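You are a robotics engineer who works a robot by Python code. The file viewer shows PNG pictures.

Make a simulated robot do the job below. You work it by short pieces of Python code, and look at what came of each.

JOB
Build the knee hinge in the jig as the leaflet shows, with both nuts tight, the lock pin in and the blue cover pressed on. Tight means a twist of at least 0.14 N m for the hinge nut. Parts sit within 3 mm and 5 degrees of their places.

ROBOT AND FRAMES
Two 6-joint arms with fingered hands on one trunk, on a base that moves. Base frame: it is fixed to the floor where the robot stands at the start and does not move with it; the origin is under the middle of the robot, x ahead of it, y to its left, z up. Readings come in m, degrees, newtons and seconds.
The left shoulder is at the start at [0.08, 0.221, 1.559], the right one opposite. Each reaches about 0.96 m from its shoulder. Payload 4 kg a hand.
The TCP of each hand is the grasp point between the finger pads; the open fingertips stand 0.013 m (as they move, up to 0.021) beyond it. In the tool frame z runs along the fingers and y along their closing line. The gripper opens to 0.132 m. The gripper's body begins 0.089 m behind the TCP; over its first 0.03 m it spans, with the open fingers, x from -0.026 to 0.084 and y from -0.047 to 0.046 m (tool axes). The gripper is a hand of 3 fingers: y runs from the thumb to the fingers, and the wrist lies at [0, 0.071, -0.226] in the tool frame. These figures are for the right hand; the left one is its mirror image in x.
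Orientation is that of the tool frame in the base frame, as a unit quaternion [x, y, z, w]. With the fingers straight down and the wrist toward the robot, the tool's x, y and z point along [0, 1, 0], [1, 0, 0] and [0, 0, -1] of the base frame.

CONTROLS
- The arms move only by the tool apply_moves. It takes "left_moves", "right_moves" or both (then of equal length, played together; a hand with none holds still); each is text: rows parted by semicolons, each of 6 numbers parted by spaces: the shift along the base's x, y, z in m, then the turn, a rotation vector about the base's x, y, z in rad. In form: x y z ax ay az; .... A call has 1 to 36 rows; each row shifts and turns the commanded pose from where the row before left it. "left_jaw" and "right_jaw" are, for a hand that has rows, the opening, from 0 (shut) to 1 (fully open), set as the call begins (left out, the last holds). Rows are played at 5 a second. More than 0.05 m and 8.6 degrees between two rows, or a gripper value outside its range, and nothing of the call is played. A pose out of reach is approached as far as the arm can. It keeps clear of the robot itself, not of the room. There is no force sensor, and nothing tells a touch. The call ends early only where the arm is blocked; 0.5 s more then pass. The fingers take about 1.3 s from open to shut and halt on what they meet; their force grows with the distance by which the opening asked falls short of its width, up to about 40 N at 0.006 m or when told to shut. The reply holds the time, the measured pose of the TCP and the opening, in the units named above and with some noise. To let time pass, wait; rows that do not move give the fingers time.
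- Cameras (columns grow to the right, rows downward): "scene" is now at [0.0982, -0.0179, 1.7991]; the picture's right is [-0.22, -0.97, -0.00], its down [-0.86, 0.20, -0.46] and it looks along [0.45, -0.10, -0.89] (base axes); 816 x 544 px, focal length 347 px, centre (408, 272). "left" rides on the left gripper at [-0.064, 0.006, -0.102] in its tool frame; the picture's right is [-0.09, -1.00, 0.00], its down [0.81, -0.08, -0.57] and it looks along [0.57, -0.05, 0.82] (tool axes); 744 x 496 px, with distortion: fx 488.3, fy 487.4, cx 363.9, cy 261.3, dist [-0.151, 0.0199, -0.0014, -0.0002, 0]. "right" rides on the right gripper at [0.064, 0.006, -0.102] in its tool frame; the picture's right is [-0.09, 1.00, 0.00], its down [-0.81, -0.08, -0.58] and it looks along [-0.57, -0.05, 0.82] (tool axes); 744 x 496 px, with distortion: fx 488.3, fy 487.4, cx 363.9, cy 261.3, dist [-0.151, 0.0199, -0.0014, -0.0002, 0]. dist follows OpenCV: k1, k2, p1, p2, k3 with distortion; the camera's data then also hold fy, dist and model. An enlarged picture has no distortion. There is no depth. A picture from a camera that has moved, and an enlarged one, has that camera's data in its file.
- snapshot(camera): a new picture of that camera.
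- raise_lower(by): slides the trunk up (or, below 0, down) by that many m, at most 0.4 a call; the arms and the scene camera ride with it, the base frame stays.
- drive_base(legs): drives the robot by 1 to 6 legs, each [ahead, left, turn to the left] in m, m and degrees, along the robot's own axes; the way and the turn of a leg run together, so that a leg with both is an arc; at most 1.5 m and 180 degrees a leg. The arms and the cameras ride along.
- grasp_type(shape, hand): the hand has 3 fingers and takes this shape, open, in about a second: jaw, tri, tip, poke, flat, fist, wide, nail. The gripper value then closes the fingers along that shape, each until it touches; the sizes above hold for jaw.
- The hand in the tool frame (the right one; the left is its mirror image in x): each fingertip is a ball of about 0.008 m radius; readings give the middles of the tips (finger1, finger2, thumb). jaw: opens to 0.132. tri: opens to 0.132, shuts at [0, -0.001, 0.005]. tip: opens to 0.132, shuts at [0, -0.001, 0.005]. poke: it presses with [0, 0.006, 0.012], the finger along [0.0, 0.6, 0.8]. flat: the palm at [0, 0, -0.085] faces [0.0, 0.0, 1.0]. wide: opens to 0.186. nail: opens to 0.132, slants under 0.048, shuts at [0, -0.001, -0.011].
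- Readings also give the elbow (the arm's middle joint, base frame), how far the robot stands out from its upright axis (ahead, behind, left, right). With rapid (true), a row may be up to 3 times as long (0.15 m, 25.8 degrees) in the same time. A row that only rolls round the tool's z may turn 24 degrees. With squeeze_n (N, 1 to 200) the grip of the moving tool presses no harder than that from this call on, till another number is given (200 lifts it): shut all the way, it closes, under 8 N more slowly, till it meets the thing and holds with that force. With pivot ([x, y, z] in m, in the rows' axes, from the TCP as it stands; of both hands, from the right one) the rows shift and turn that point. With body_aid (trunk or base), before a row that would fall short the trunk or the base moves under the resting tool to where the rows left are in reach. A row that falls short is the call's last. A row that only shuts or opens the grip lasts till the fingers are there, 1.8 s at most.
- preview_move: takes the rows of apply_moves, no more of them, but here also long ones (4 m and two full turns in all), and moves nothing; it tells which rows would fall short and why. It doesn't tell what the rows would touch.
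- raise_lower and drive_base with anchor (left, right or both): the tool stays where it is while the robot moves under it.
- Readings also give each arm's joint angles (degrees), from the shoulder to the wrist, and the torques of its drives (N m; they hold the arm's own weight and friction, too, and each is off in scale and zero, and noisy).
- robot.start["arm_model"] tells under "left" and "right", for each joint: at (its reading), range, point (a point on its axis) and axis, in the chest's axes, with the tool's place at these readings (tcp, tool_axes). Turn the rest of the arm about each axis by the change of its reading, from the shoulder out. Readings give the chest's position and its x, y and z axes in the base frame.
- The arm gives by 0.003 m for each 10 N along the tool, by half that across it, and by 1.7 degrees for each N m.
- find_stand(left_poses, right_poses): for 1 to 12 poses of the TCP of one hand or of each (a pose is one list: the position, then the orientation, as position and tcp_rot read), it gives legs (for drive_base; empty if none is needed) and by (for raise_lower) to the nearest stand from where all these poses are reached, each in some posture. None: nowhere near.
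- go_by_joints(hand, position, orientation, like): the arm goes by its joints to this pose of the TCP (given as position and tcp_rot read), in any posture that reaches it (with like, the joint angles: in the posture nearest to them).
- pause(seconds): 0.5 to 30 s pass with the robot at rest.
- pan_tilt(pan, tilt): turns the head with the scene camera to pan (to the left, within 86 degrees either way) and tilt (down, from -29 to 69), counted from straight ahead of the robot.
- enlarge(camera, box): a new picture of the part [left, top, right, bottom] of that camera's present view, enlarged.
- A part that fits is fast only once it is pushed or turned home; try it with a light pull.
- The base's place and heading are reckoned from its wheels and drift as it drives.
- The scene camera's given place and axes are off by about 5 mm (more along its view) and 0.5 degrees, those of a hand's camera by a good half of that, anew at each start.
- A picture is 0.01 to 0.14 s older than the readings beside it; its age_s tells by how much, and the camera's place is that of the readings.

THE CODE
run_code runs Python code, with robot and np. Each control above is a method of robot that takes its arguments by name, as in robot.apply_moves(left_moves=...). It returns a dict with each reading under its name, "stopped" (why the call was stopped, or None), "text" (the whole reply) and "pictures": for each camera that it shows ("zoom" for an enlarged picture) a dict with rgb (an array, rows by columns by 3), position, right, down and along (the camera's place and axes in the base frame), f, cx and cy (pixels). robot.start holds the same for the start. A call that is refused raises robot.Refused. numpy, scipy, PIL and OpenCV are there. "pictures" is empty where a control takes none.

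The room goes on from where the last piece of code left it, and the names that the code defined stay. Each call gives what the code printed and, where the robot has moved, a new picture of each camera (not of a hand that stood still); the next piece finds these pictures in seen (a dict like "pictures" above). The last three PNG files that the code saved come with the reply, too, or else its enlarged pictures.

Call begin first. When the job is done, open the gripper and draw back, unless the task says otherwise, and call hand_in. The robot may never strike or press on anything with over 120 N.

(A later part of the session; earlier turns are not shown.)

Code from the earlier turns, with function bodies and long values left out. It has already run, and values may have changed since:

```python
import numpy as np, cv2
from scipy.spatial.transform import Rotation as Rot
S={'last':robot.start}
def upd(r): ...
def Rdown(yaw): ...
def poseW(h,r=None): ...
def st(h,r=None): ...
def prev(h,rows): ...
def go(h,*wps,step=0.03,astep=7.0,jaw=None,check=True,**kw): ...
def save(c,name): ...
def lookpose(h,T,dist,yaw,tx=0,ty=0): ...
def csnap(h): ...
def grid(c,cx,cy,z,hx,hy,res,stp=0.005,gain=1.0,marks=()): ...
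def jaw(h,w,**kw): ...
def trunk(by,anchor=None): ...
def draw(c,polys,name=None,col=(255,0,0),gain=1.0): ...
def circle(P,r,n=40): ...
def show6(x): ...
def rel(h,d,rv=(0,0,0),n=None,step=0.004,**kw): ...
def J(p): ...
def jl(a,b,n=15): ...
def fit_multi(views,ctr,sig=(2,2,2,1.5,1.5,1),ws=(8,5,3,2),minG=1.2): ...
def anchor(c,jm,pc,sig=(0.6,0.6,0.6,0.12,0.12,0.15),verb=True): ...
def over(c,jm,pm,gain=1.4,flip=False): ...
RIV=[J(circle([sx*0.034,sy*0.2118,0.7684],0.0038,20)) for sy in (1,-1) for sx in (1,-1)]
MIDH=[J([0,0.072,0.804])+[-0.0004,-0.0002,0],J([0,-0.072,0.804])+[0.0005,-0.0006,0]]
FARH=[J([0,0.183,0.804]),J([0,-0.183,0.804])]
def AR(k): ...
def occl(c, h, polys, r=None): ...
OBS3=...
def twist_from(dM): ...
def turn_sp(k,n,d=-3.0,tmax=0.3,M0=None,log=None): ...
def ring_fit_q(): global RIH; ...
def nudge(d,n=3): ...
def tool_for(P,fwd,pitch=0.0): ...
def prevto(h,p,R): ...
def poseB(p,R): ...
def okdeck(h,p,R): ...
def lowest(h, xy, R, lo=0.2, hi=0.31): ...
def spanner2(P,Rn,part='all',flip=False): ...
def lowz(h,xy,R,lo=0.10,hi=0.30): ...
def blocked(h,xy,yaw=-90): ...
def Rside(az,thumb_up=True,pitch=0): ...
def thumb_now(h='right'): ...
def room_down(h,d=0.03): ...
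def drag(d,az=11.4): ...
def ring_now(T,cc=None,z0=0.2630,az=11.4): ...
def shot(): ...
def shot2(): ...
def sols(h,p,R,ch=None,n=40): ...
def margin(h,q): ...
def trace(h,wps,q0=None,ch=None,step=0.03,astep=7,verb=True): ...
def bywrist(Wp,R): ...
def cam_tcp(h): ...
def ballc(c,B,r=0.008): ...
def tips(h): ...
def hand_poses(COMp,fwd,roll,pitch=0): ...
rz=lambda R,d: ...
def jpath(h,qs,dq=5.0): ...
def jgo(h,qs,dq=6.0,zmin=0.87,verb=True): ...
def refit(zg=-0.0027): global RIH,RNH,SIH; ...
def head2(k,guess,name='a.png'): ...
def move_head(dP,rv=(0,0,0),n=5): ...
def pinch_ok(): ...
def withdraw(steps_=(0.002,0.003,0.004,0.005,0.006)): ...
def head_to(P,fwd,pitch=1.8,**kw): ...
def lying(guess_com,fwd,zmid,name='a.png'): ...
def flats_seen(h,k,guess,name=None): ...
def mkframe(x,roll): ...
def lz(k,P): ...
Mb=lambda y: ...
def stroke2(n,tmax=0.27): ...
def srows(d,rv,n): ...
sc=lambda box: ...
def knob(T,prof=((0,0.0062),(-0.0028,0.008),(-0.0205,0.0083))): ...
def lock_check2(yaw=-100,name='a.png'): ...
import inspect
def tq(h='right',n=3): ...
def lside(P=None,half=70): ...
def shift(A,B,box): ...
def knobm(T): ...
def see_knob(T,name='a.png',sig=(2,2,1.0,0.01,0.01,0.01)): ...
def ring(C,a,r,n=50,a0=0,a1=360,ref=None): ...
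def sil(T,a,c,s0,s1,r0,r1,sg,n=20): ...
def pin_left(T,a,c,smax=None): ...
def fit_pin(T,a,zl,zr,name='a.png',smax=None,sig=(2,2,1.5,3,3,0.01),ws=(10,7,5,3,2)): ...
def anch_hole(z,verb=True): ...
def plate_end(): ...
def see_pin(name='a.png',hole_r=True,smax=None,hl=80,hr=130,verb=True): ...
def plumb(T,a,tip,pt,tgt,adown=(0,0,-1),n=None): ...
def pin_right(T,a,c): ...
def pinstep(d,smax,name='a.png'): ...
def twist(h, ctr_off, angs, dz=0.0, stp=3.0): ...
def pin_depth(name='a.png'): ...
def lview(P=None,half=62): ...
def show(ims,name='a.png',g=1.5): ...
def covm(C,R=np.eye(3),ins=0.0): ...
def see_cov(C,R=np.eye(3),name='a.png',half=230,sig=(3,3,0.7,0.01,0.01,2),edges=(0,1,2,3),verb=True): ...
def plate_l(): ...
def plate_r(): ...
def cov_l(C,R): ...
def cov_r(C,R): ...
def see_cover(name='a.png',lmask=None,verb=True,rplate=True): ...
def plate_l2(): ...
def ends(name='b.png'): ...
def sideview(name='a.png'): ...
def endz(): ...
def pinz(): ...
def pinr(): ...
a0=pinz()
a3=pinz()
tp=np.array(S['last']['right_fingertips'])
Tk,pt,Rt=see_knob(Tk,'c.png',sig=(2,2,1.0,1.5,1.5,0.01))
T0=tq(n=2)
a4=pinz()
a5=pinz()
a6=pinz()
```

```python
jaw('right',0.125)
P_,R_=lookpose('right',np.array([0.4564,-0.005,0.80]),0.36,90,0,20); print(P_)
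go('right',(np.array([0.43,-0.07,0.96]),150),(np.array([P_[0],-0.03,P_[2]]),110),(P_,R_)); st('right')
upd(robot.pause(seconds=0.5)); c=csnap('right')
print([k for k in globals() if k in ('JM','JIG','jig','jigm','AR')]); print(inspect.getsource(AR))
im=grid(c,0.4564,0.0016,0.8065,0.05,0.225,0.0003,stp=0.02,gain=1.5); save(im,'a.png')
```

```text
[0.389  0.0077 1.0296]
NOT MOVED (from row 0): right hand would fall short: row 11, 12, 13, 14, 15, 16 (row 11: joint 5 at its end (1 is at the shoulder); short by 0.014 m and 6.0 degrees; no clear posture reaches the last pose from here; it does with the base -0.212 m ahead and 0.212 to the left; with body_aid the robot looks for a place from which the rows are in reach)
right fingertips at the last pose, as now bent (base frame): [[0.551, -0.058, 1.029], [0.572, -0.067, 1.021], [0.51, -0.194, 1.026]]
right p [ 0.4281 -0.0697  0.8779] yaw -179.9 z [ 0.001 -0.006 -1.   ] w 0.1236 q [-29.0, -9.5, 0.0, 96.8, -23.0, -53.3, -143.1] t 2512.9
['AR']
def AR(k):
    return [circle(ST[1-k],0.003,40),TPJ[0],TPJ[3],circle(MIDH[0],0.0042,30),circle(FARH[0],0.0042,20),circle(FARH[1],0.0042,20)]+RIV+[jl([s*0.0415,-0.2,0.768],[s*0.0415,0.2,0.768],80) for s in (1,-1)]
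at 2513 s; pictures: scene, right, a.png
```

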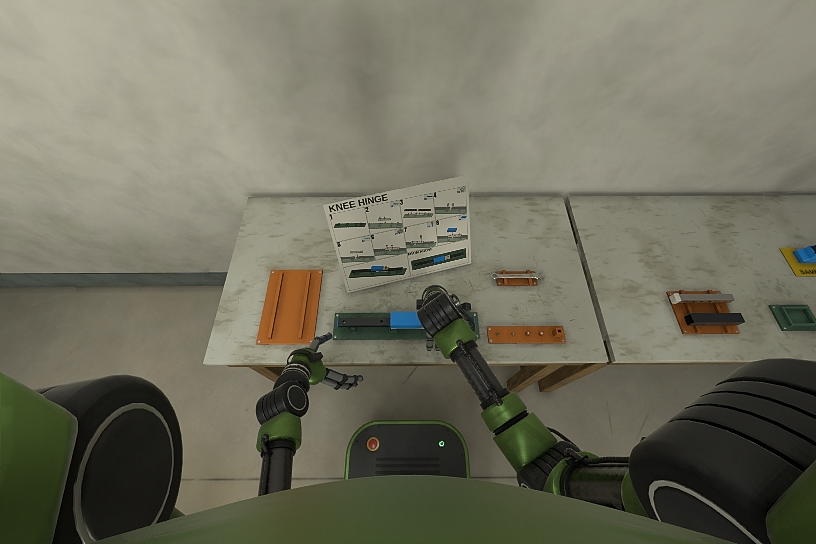

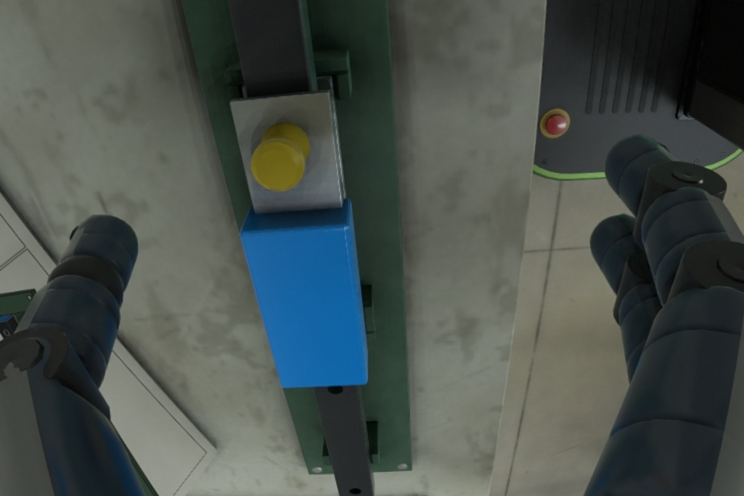

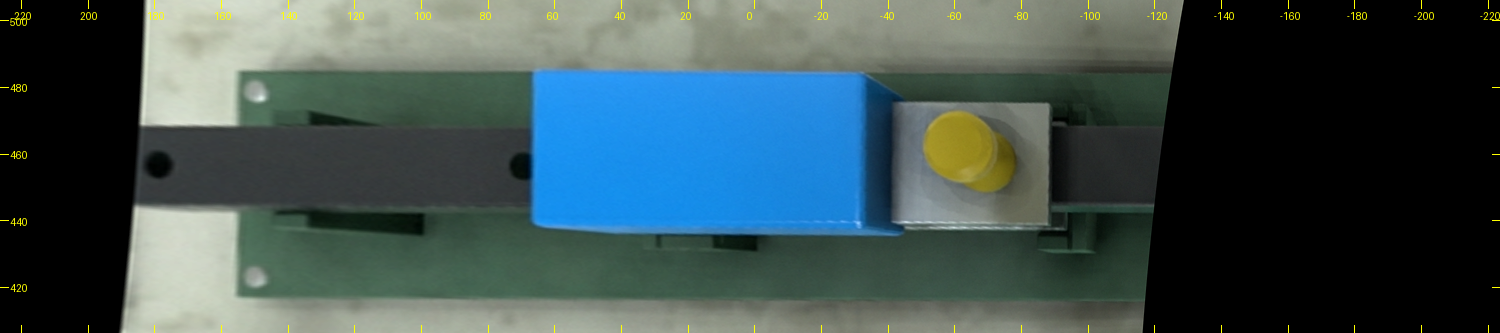

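```python
for yw,P_,ty in ((100,[0.42,-0.005,0.99],0),(105,[0.43,-0.005,0.97],0),(115,[0.43,-0.01,0.96],0)):
    R_=Rdown(yw)@Rot.from_euler('y',ty,degrees=True).as_matrix()
    go('right',(np.array([0.43,-0.06,0.95]),150),(np.array(P_),R_))
    if S['ok']: break
st('right'); upd(robot.pause(seconds=0.5)); c=csnap('right')
jm=RIV+[jl([s*0.0415,-0.2,0.768],[s*0.0415,0.2,0.768],80) for s in (1,-1)]
c2=anchor(c,occl(c,'right',jm),J([0,0,0.768]),sig=(1.5,1.5,1.5,0.3,0.3,0.3))
mod=[circle(MIDH[0],0.0042,30),circle(FARH[0],0.0042,20),circle(FARH[1],0.0042,20)]+covm(np.array([0.4564,0.0016,0.8245]))+knobm(np.array([0.4564,-0.0704,0.833]))
save(over(c2,jm,mod,1.4),'b.png')
for nm,m,ctr in (('left bar far hole',[mod[1]],FARH[0]),('left bar mid hole',[mod[0]],MIDH[0]),('right bar far hole',[mod[2]],FARH[1]),('cover',mod[3:7],[0.4564,0.0016,0.8245]),('pin',mod[7:],[0.4564,-0.0704,0.833])):
    try:
        x,tf,inf=fit_multi([(c2,m)],ctr,sig=(3,3,0.01,0.01,0.01,2 if nm=='cover' else 0.01),ws=(6,4,3,2),minG=0.6); print(nm,show6(x),inf['inl'])
    except Exception as e: print(nm,'not seen',e)
```

```text
NOT MOVED (from row 0): right hand would fall short: row 13 (row 13: joint 5 at its end (1 is at the shoulder); short by 0.009 m and 6.0 degrees; the last pose is in reach with the trunk moved by 0.05 m; with body_aid the robot looks for a place from which the rows are in reach)
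right fingertips at the last pose, as now bent (base frame): [[0.564, -0.079, 0.985], [0.587, -0.083, 0.985], [0.547, -0.22, 0.986]]
right p [ 0.4308 -0.0053  0.97  ] yaw 105.1 z [ 0.001  0.004 -1.   ] w 0.1237 q [-40.7, 8.5, 0.0, 92.5, -39.6, -114.4, -77.2] t 2516.4
 cam fix mm [-1.34  1.3   2.97] deg [ 0.24 -0.37  0.14] 164 0.84
left bar far hole mm [-1.76 -1.65 -0.  ] deg [ 0. -0.  0.] 0.81
left bar mid hole mm [ 0.82 -2.91 -0.  ] deg [-0.  0.  0.] 1.0
right bar far hole mm [ 0.71  0.82 -0.  ] deg [ 0.  0. -0.] 0.89
cover mm [ 0.99 -0.93 -0.  ] deg [-0.   0.  -0.7] 0.75
pin mm [ 0.28 -0.42  0.  ] deg [0. 0. 0.] 0.76
at 2517 s; pictures: scene, right, b.png
```

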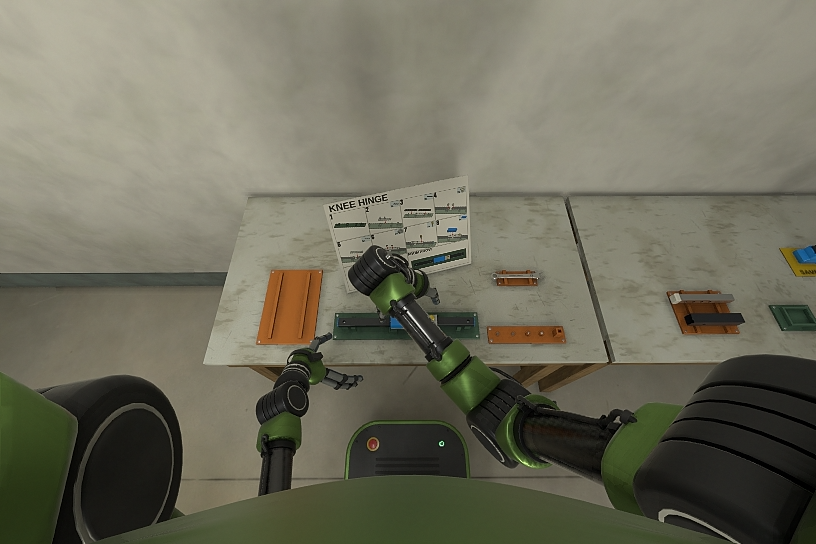

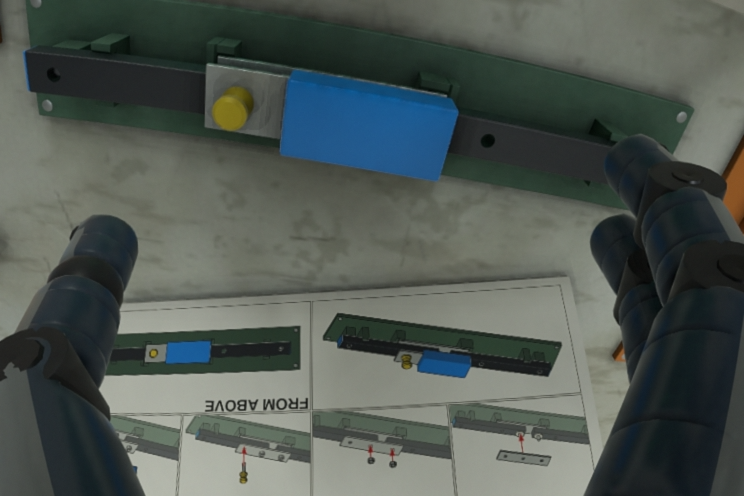

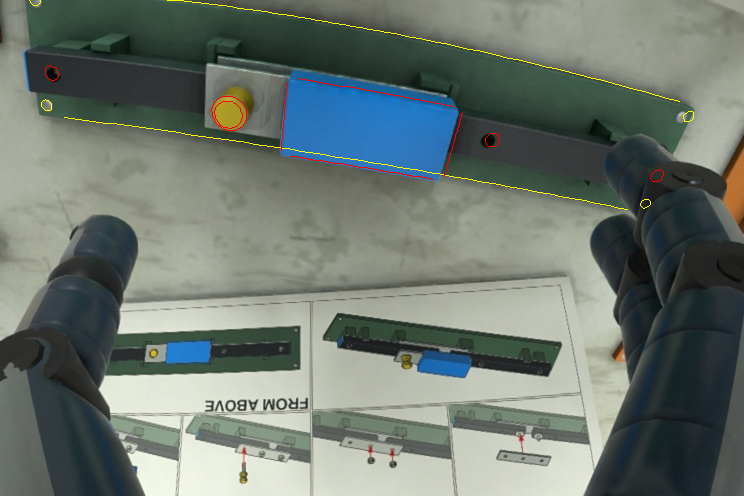

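```python
print([np.array(r_).mean(0).round(4) for r_ in RIV],MIDH,FARH)
jaw('right',0.132)
rel('right',[0.0,0.03,0.0],n=4) if prev('right',[np.r_[0,0.03,0,0,0,0]])[0] else None
upd(robot.pause(seconds=0.5)); c=csnap('right'); save(draw(c,RIV+mod,gain=1.4),'b.png')
```

```text
[array([0.4907, 0.2133, 0.7684]), array([0.4227, 0.2135, 0.7684]), array([ 0.4899, -0.2103,  0.7684]), array([ 0.4219, -0.2101,  0.7684])] [array([0.4558, 0.0734, 0.804 ]), array([ 0.4565, -0.071 ,  0.804 ])] [array([0.4565, 0.1846, 0.804 ]), array([ 0.4557, -0.1814,  0.804 ])]
at 2519 s; pictures: scene, right, b.png
```

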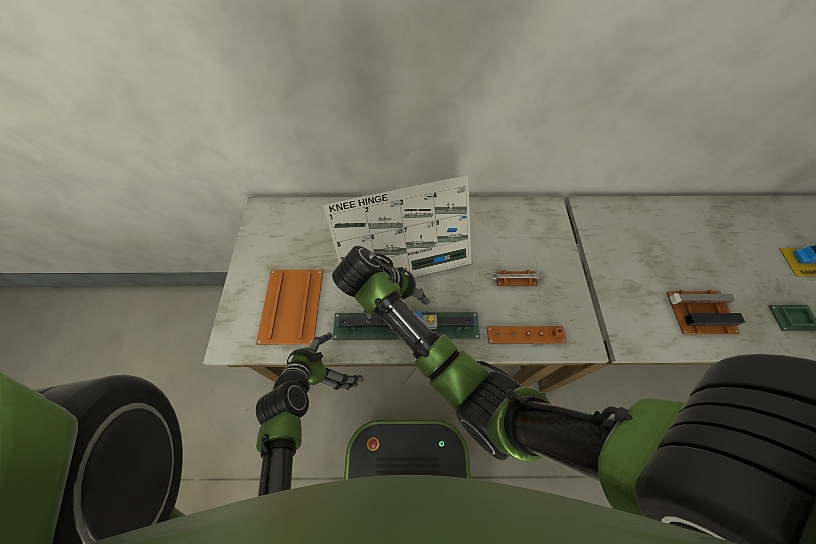

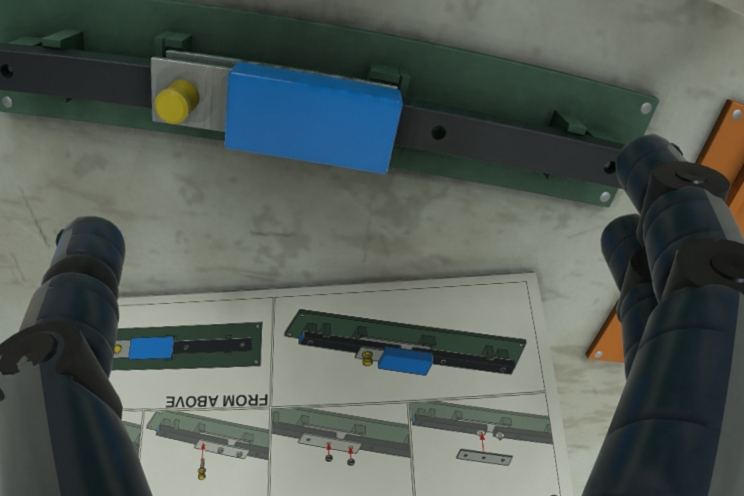

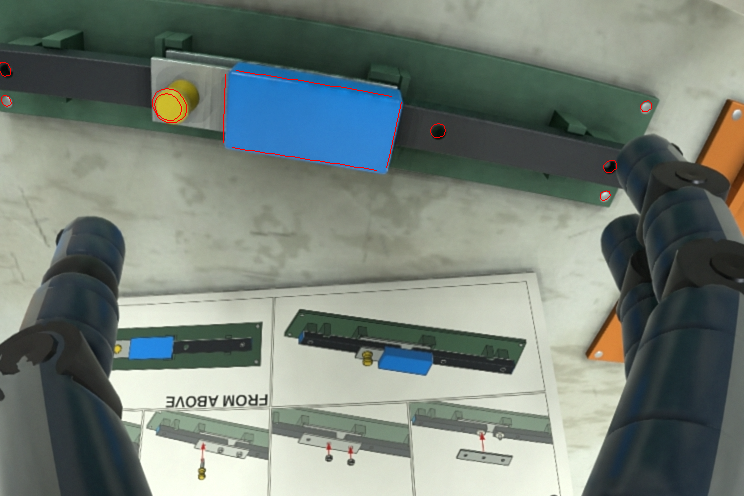

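```python
c2=anchor(c,RIV[:3]+occl(c,'right',[jl([s*0.0415,-0.2,0.768],[s*0.0415,0.2,0.768],40) for s in (-1,)]),J([0,0,0.768]),sig=(1,1,0.7,0.15,0.15,0.2))
for nm,m,ctr in (('left bar far hole',[mod[1]],FARH[0]),('left bar mid hole',[mod[0]],MIDH[0]),('right bar far hole',[mod[2]],FARH[1]),('cover',mod[3:7],[0.4564,0.0016,0.8245]),('pin',mod[7:],[0.4564,-0.0704,0.833])):
    x,tf,inf=fit_multi([(c2,m)],ctr,sig=(3,3,0.01,0.01,0.01,2 if nm=='cover' else 0.01),ws=(4,3,2),minG=0.6); print(nm,show6(x),inf['inl'])
go('right',(np.array([0.40,-0.10,0.98]),125),(np.array([0.31,-0.33,1.0]),125)); st('right')
p,R=poseW('left'); go('left',(p+[-0.04,0.10,0.10],R)); jaw('left',0.132); st('left')
upd(robot.pause(seconds=2.0))
z=sc([225,165,615,425]); save((np.asarray(z['rgb'])*1.2).clip(0,255).astype(np.uint8),'a.png')
z=sc([320,270,550,370]); save((np.asarray(z['rgb'])*1.3).clip(0,255).astype(np.uint8),'b.png')
```

```text
cam fix mm [ 0.57  0.1  -0.17] deg [ 0.02 -0.01 -0.04] 78 0.78
left bar far hole mm [-0.03  0.02 -0.  ] deg [-0.  0. -0.] 0.63
left bar mid hole mm [ 0.26  0.33 -0.  ] deg [-0.  0. -0.] 1.0
right bar far hole mm [ 0.63  0.33 -0.  ] deg [0. 0. 0.] 0.73
cover mm [ 0.45  0.64 -0.  ] deg [ 0.   -0.   -0.46] 1.0
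pin mm [-0.11  0.5   0.  ] deg [ 0. -0. -0.] 0.78
right p [ 0.3085 -0.3283  1.0012] yaw 125.1 z [ 0.006  0.006 -1.   ] w 0.1304 q [14.8, -29.0, 0.0, 132.0, -25.4, -71.8, -138.6] t 2522.8
NOT MOVED (from row 0): left hand would fall short: row 1, 2, 3, 4, 5 (row 1: the arm would meet the robot's body; short by 0.025 m and 0.0 degrees; no clear posture reaches the last pose from here; it does with the base 0.1 m ahead and 0.0 to the left; it does with the tool turned by [-8.0, -11.0, 6.0] degrees about the base axes; with body_aid the robot looks for a place from which the rows are in reach)
left fingertips at the last pose, as now bent (base frame): [[0.471, 0.141, 0.964], [0.475, 0.122, 0.978], [0.611, 0.166, 0.972]]
left p [0.3292 0.1686 0.8741] yaw -145.1 z [ 0.35  -0.502 -0.791] w 0.1317 q [10.9, -36.7, 0.0, 105.9, 29.4, -19.4, -165.0] t 2524.2
at 2526 s; pictures: scene, right, left, a.png, b.png
```

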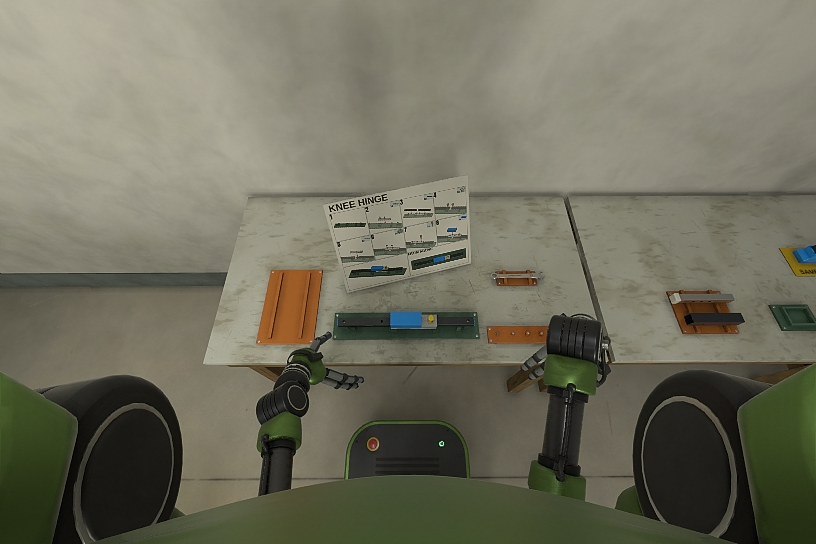

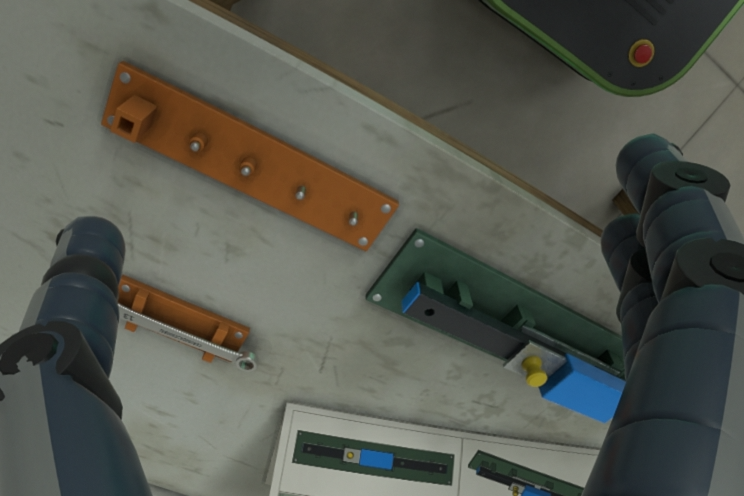

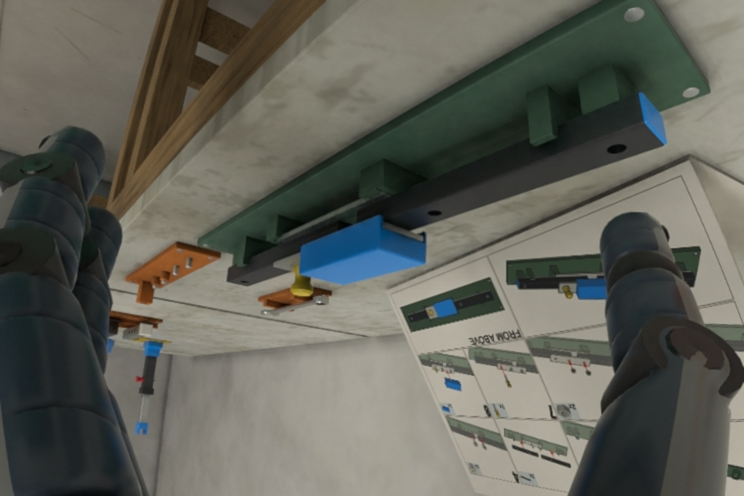

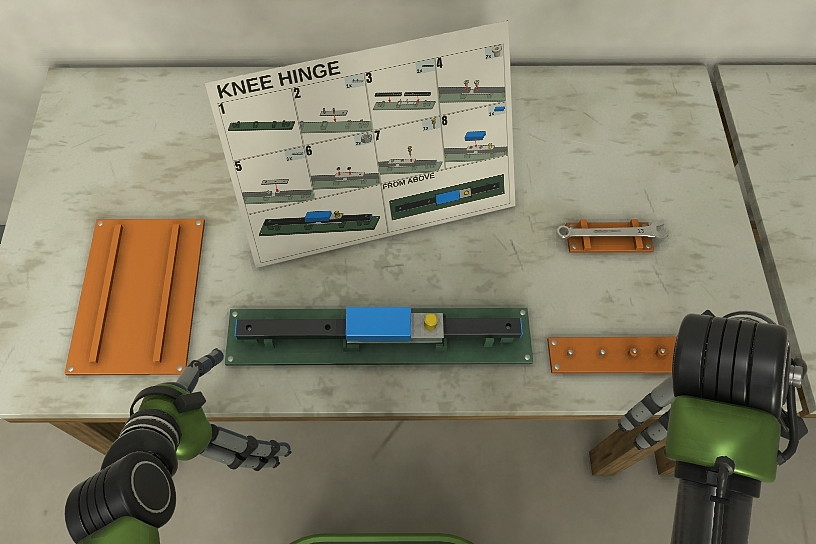

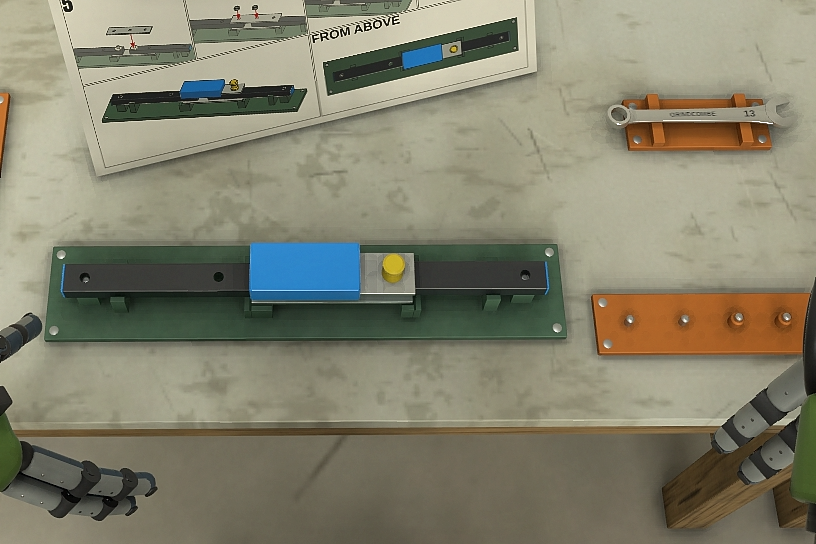

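```python
p,R=poseW('left')
for wps in ([(np.array([0.35,0.17,0.97]),OBS3[1]),(np.array([0.34,0.30,1.02]),OBS3[1])],[(OBS3[0],OBS3[1]),(OBS3[0]+[0,0.15,0.06],OBS3[1])],[(OBS3[0],OBS3[1])]):
    go('left',*wps)
    if S['ok']: break
st('left'); upd(robot.pause(seconds=2.0))
z=sc([320,270,550,370]); save((np.asarray(z['rgb'])*1.3).clip(0,255).astype(np.uint8),'b.png')
```

```text
NOT MOVED (from row 0): left hand would fall short: row 9, 10 (row 9: the arm would meet the robot's body; short by 0.008 m and 0.0 degrees; no clear posture reaches the last pose from here; it does with the base 0.071 m ahead and 0.071 to the left; it does with the tool turned by [-12.0, 9.0, -2.0] degrees about the base axes; with body_aid the robot looks for a place from which the rows are in reach)
left fingertips at the last pose, as now bent (base frame): [[0.524, 0.162, 1.014], [0.528, 0.138, 1.017], [0.673, 0.173, 1.017]]
NOT MOVED (from row 0): left hand would fall short: row 11 (row 11: the arm would meet the robot's body; short by 0.003 m and 0.0 degrees; the last pose is in reach with the trunk moved by -0.05 m; with body_aid the robot looks for a place from which the rows are in reach)
left fingertips at the last pose, as now bent (base frame): [[0.54, 0.135, 1.013], [0.543, 0.112, 1.016], [0.689, 0.146, 1.016]]
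left p [0.3657 0.1314 0.9595] yaw -149.9 z [ 0.087 -0.149 -0.985] w 0.1317 q [-24.0, -24.7, 0.0, 122.0, -28.8, -67.5, -118.0] t 2527.8
at 2530 s; pictures: scene, left, b.png
```

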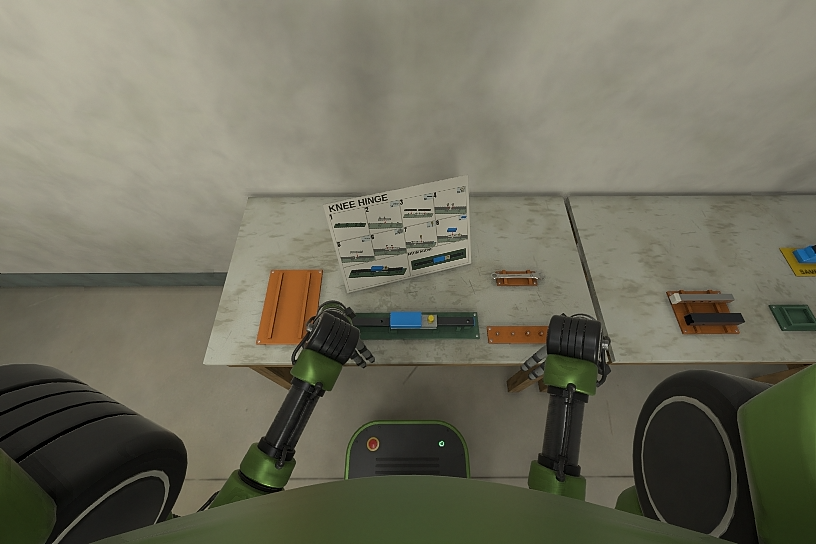

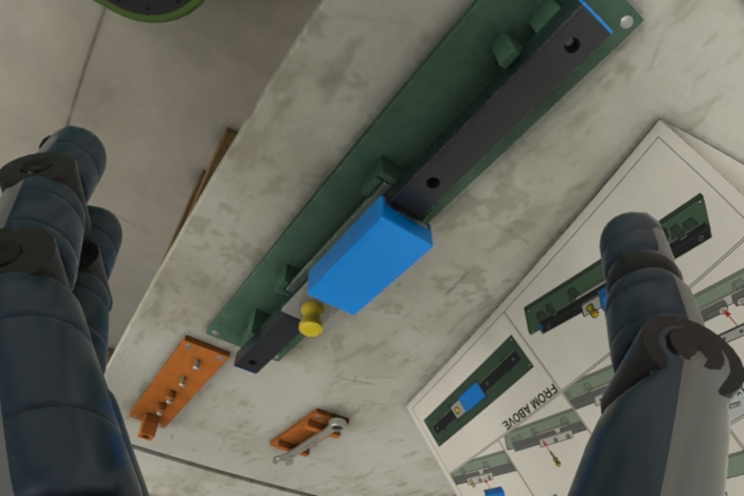

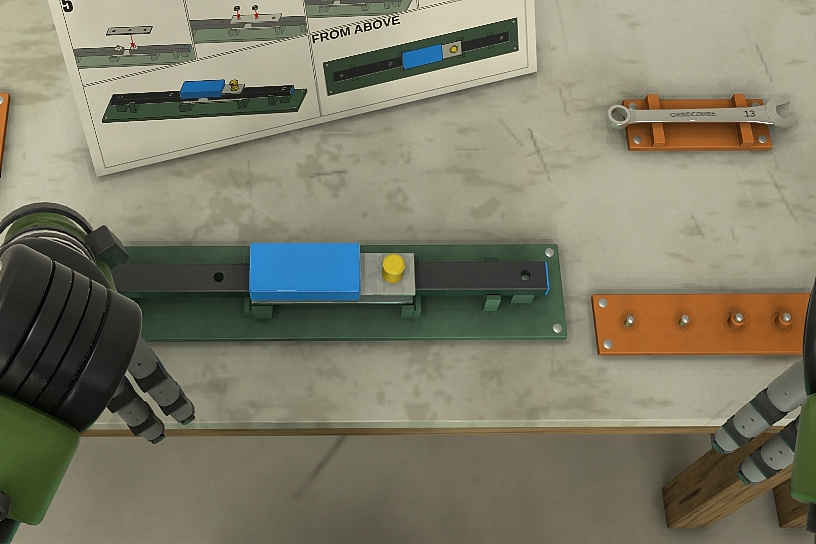

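```python
go('left',(OBS3[0]+[0.0,0.09,0.02],OBS3[1])); trunk(0.045); upd(robot.pause(seconds=2.0)); st('left'); st('right')
```

```text
left p [0.3646 0.2215 1.0239] yaw -149.9 z [ 0.085 -0.15  -0.985] w 0.1317 q [-0.3, -27.9, 0.0, 127.3, -14.1, -60.7, -143.2] t 2534.3
right p [ 0.3101 -0.3273  1.0468] yaw 125.1 z [ 0.005  0.003 -1.   ] w 0.1304 q [14.6, -29.0, 0.0, 132.2, -25.6, -72.0, -138.6] t 2534.3
at 2534 s; pictures: scene, right, left
```

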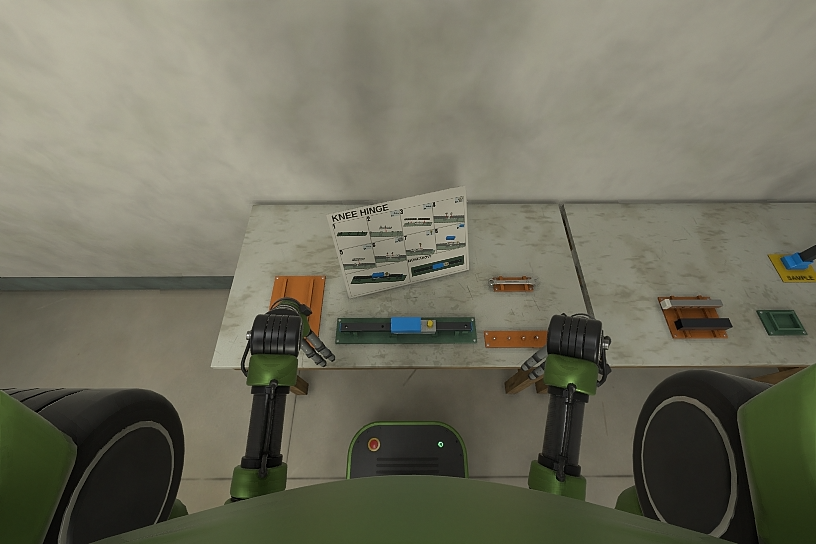

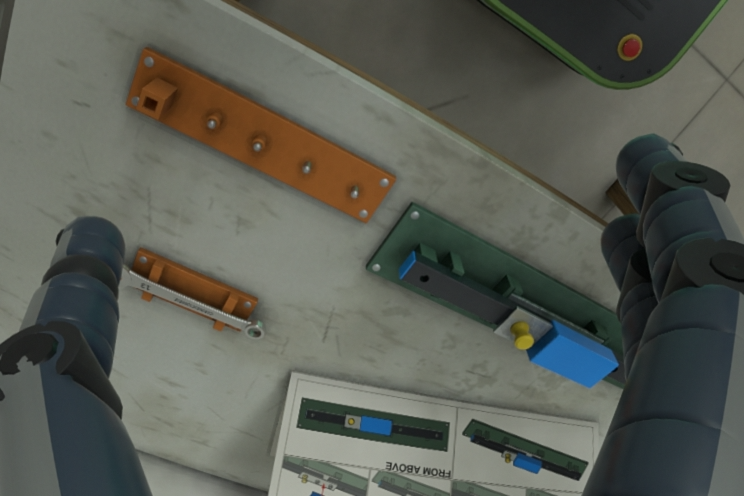

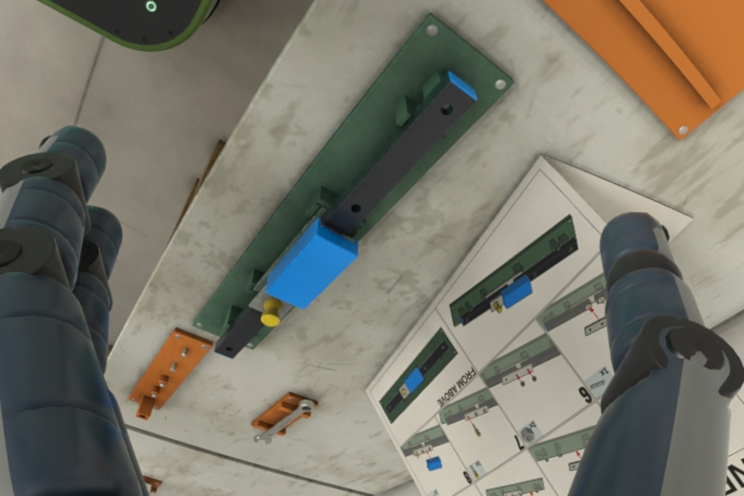

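Request:
hand_in()

```text
Handed in.
```

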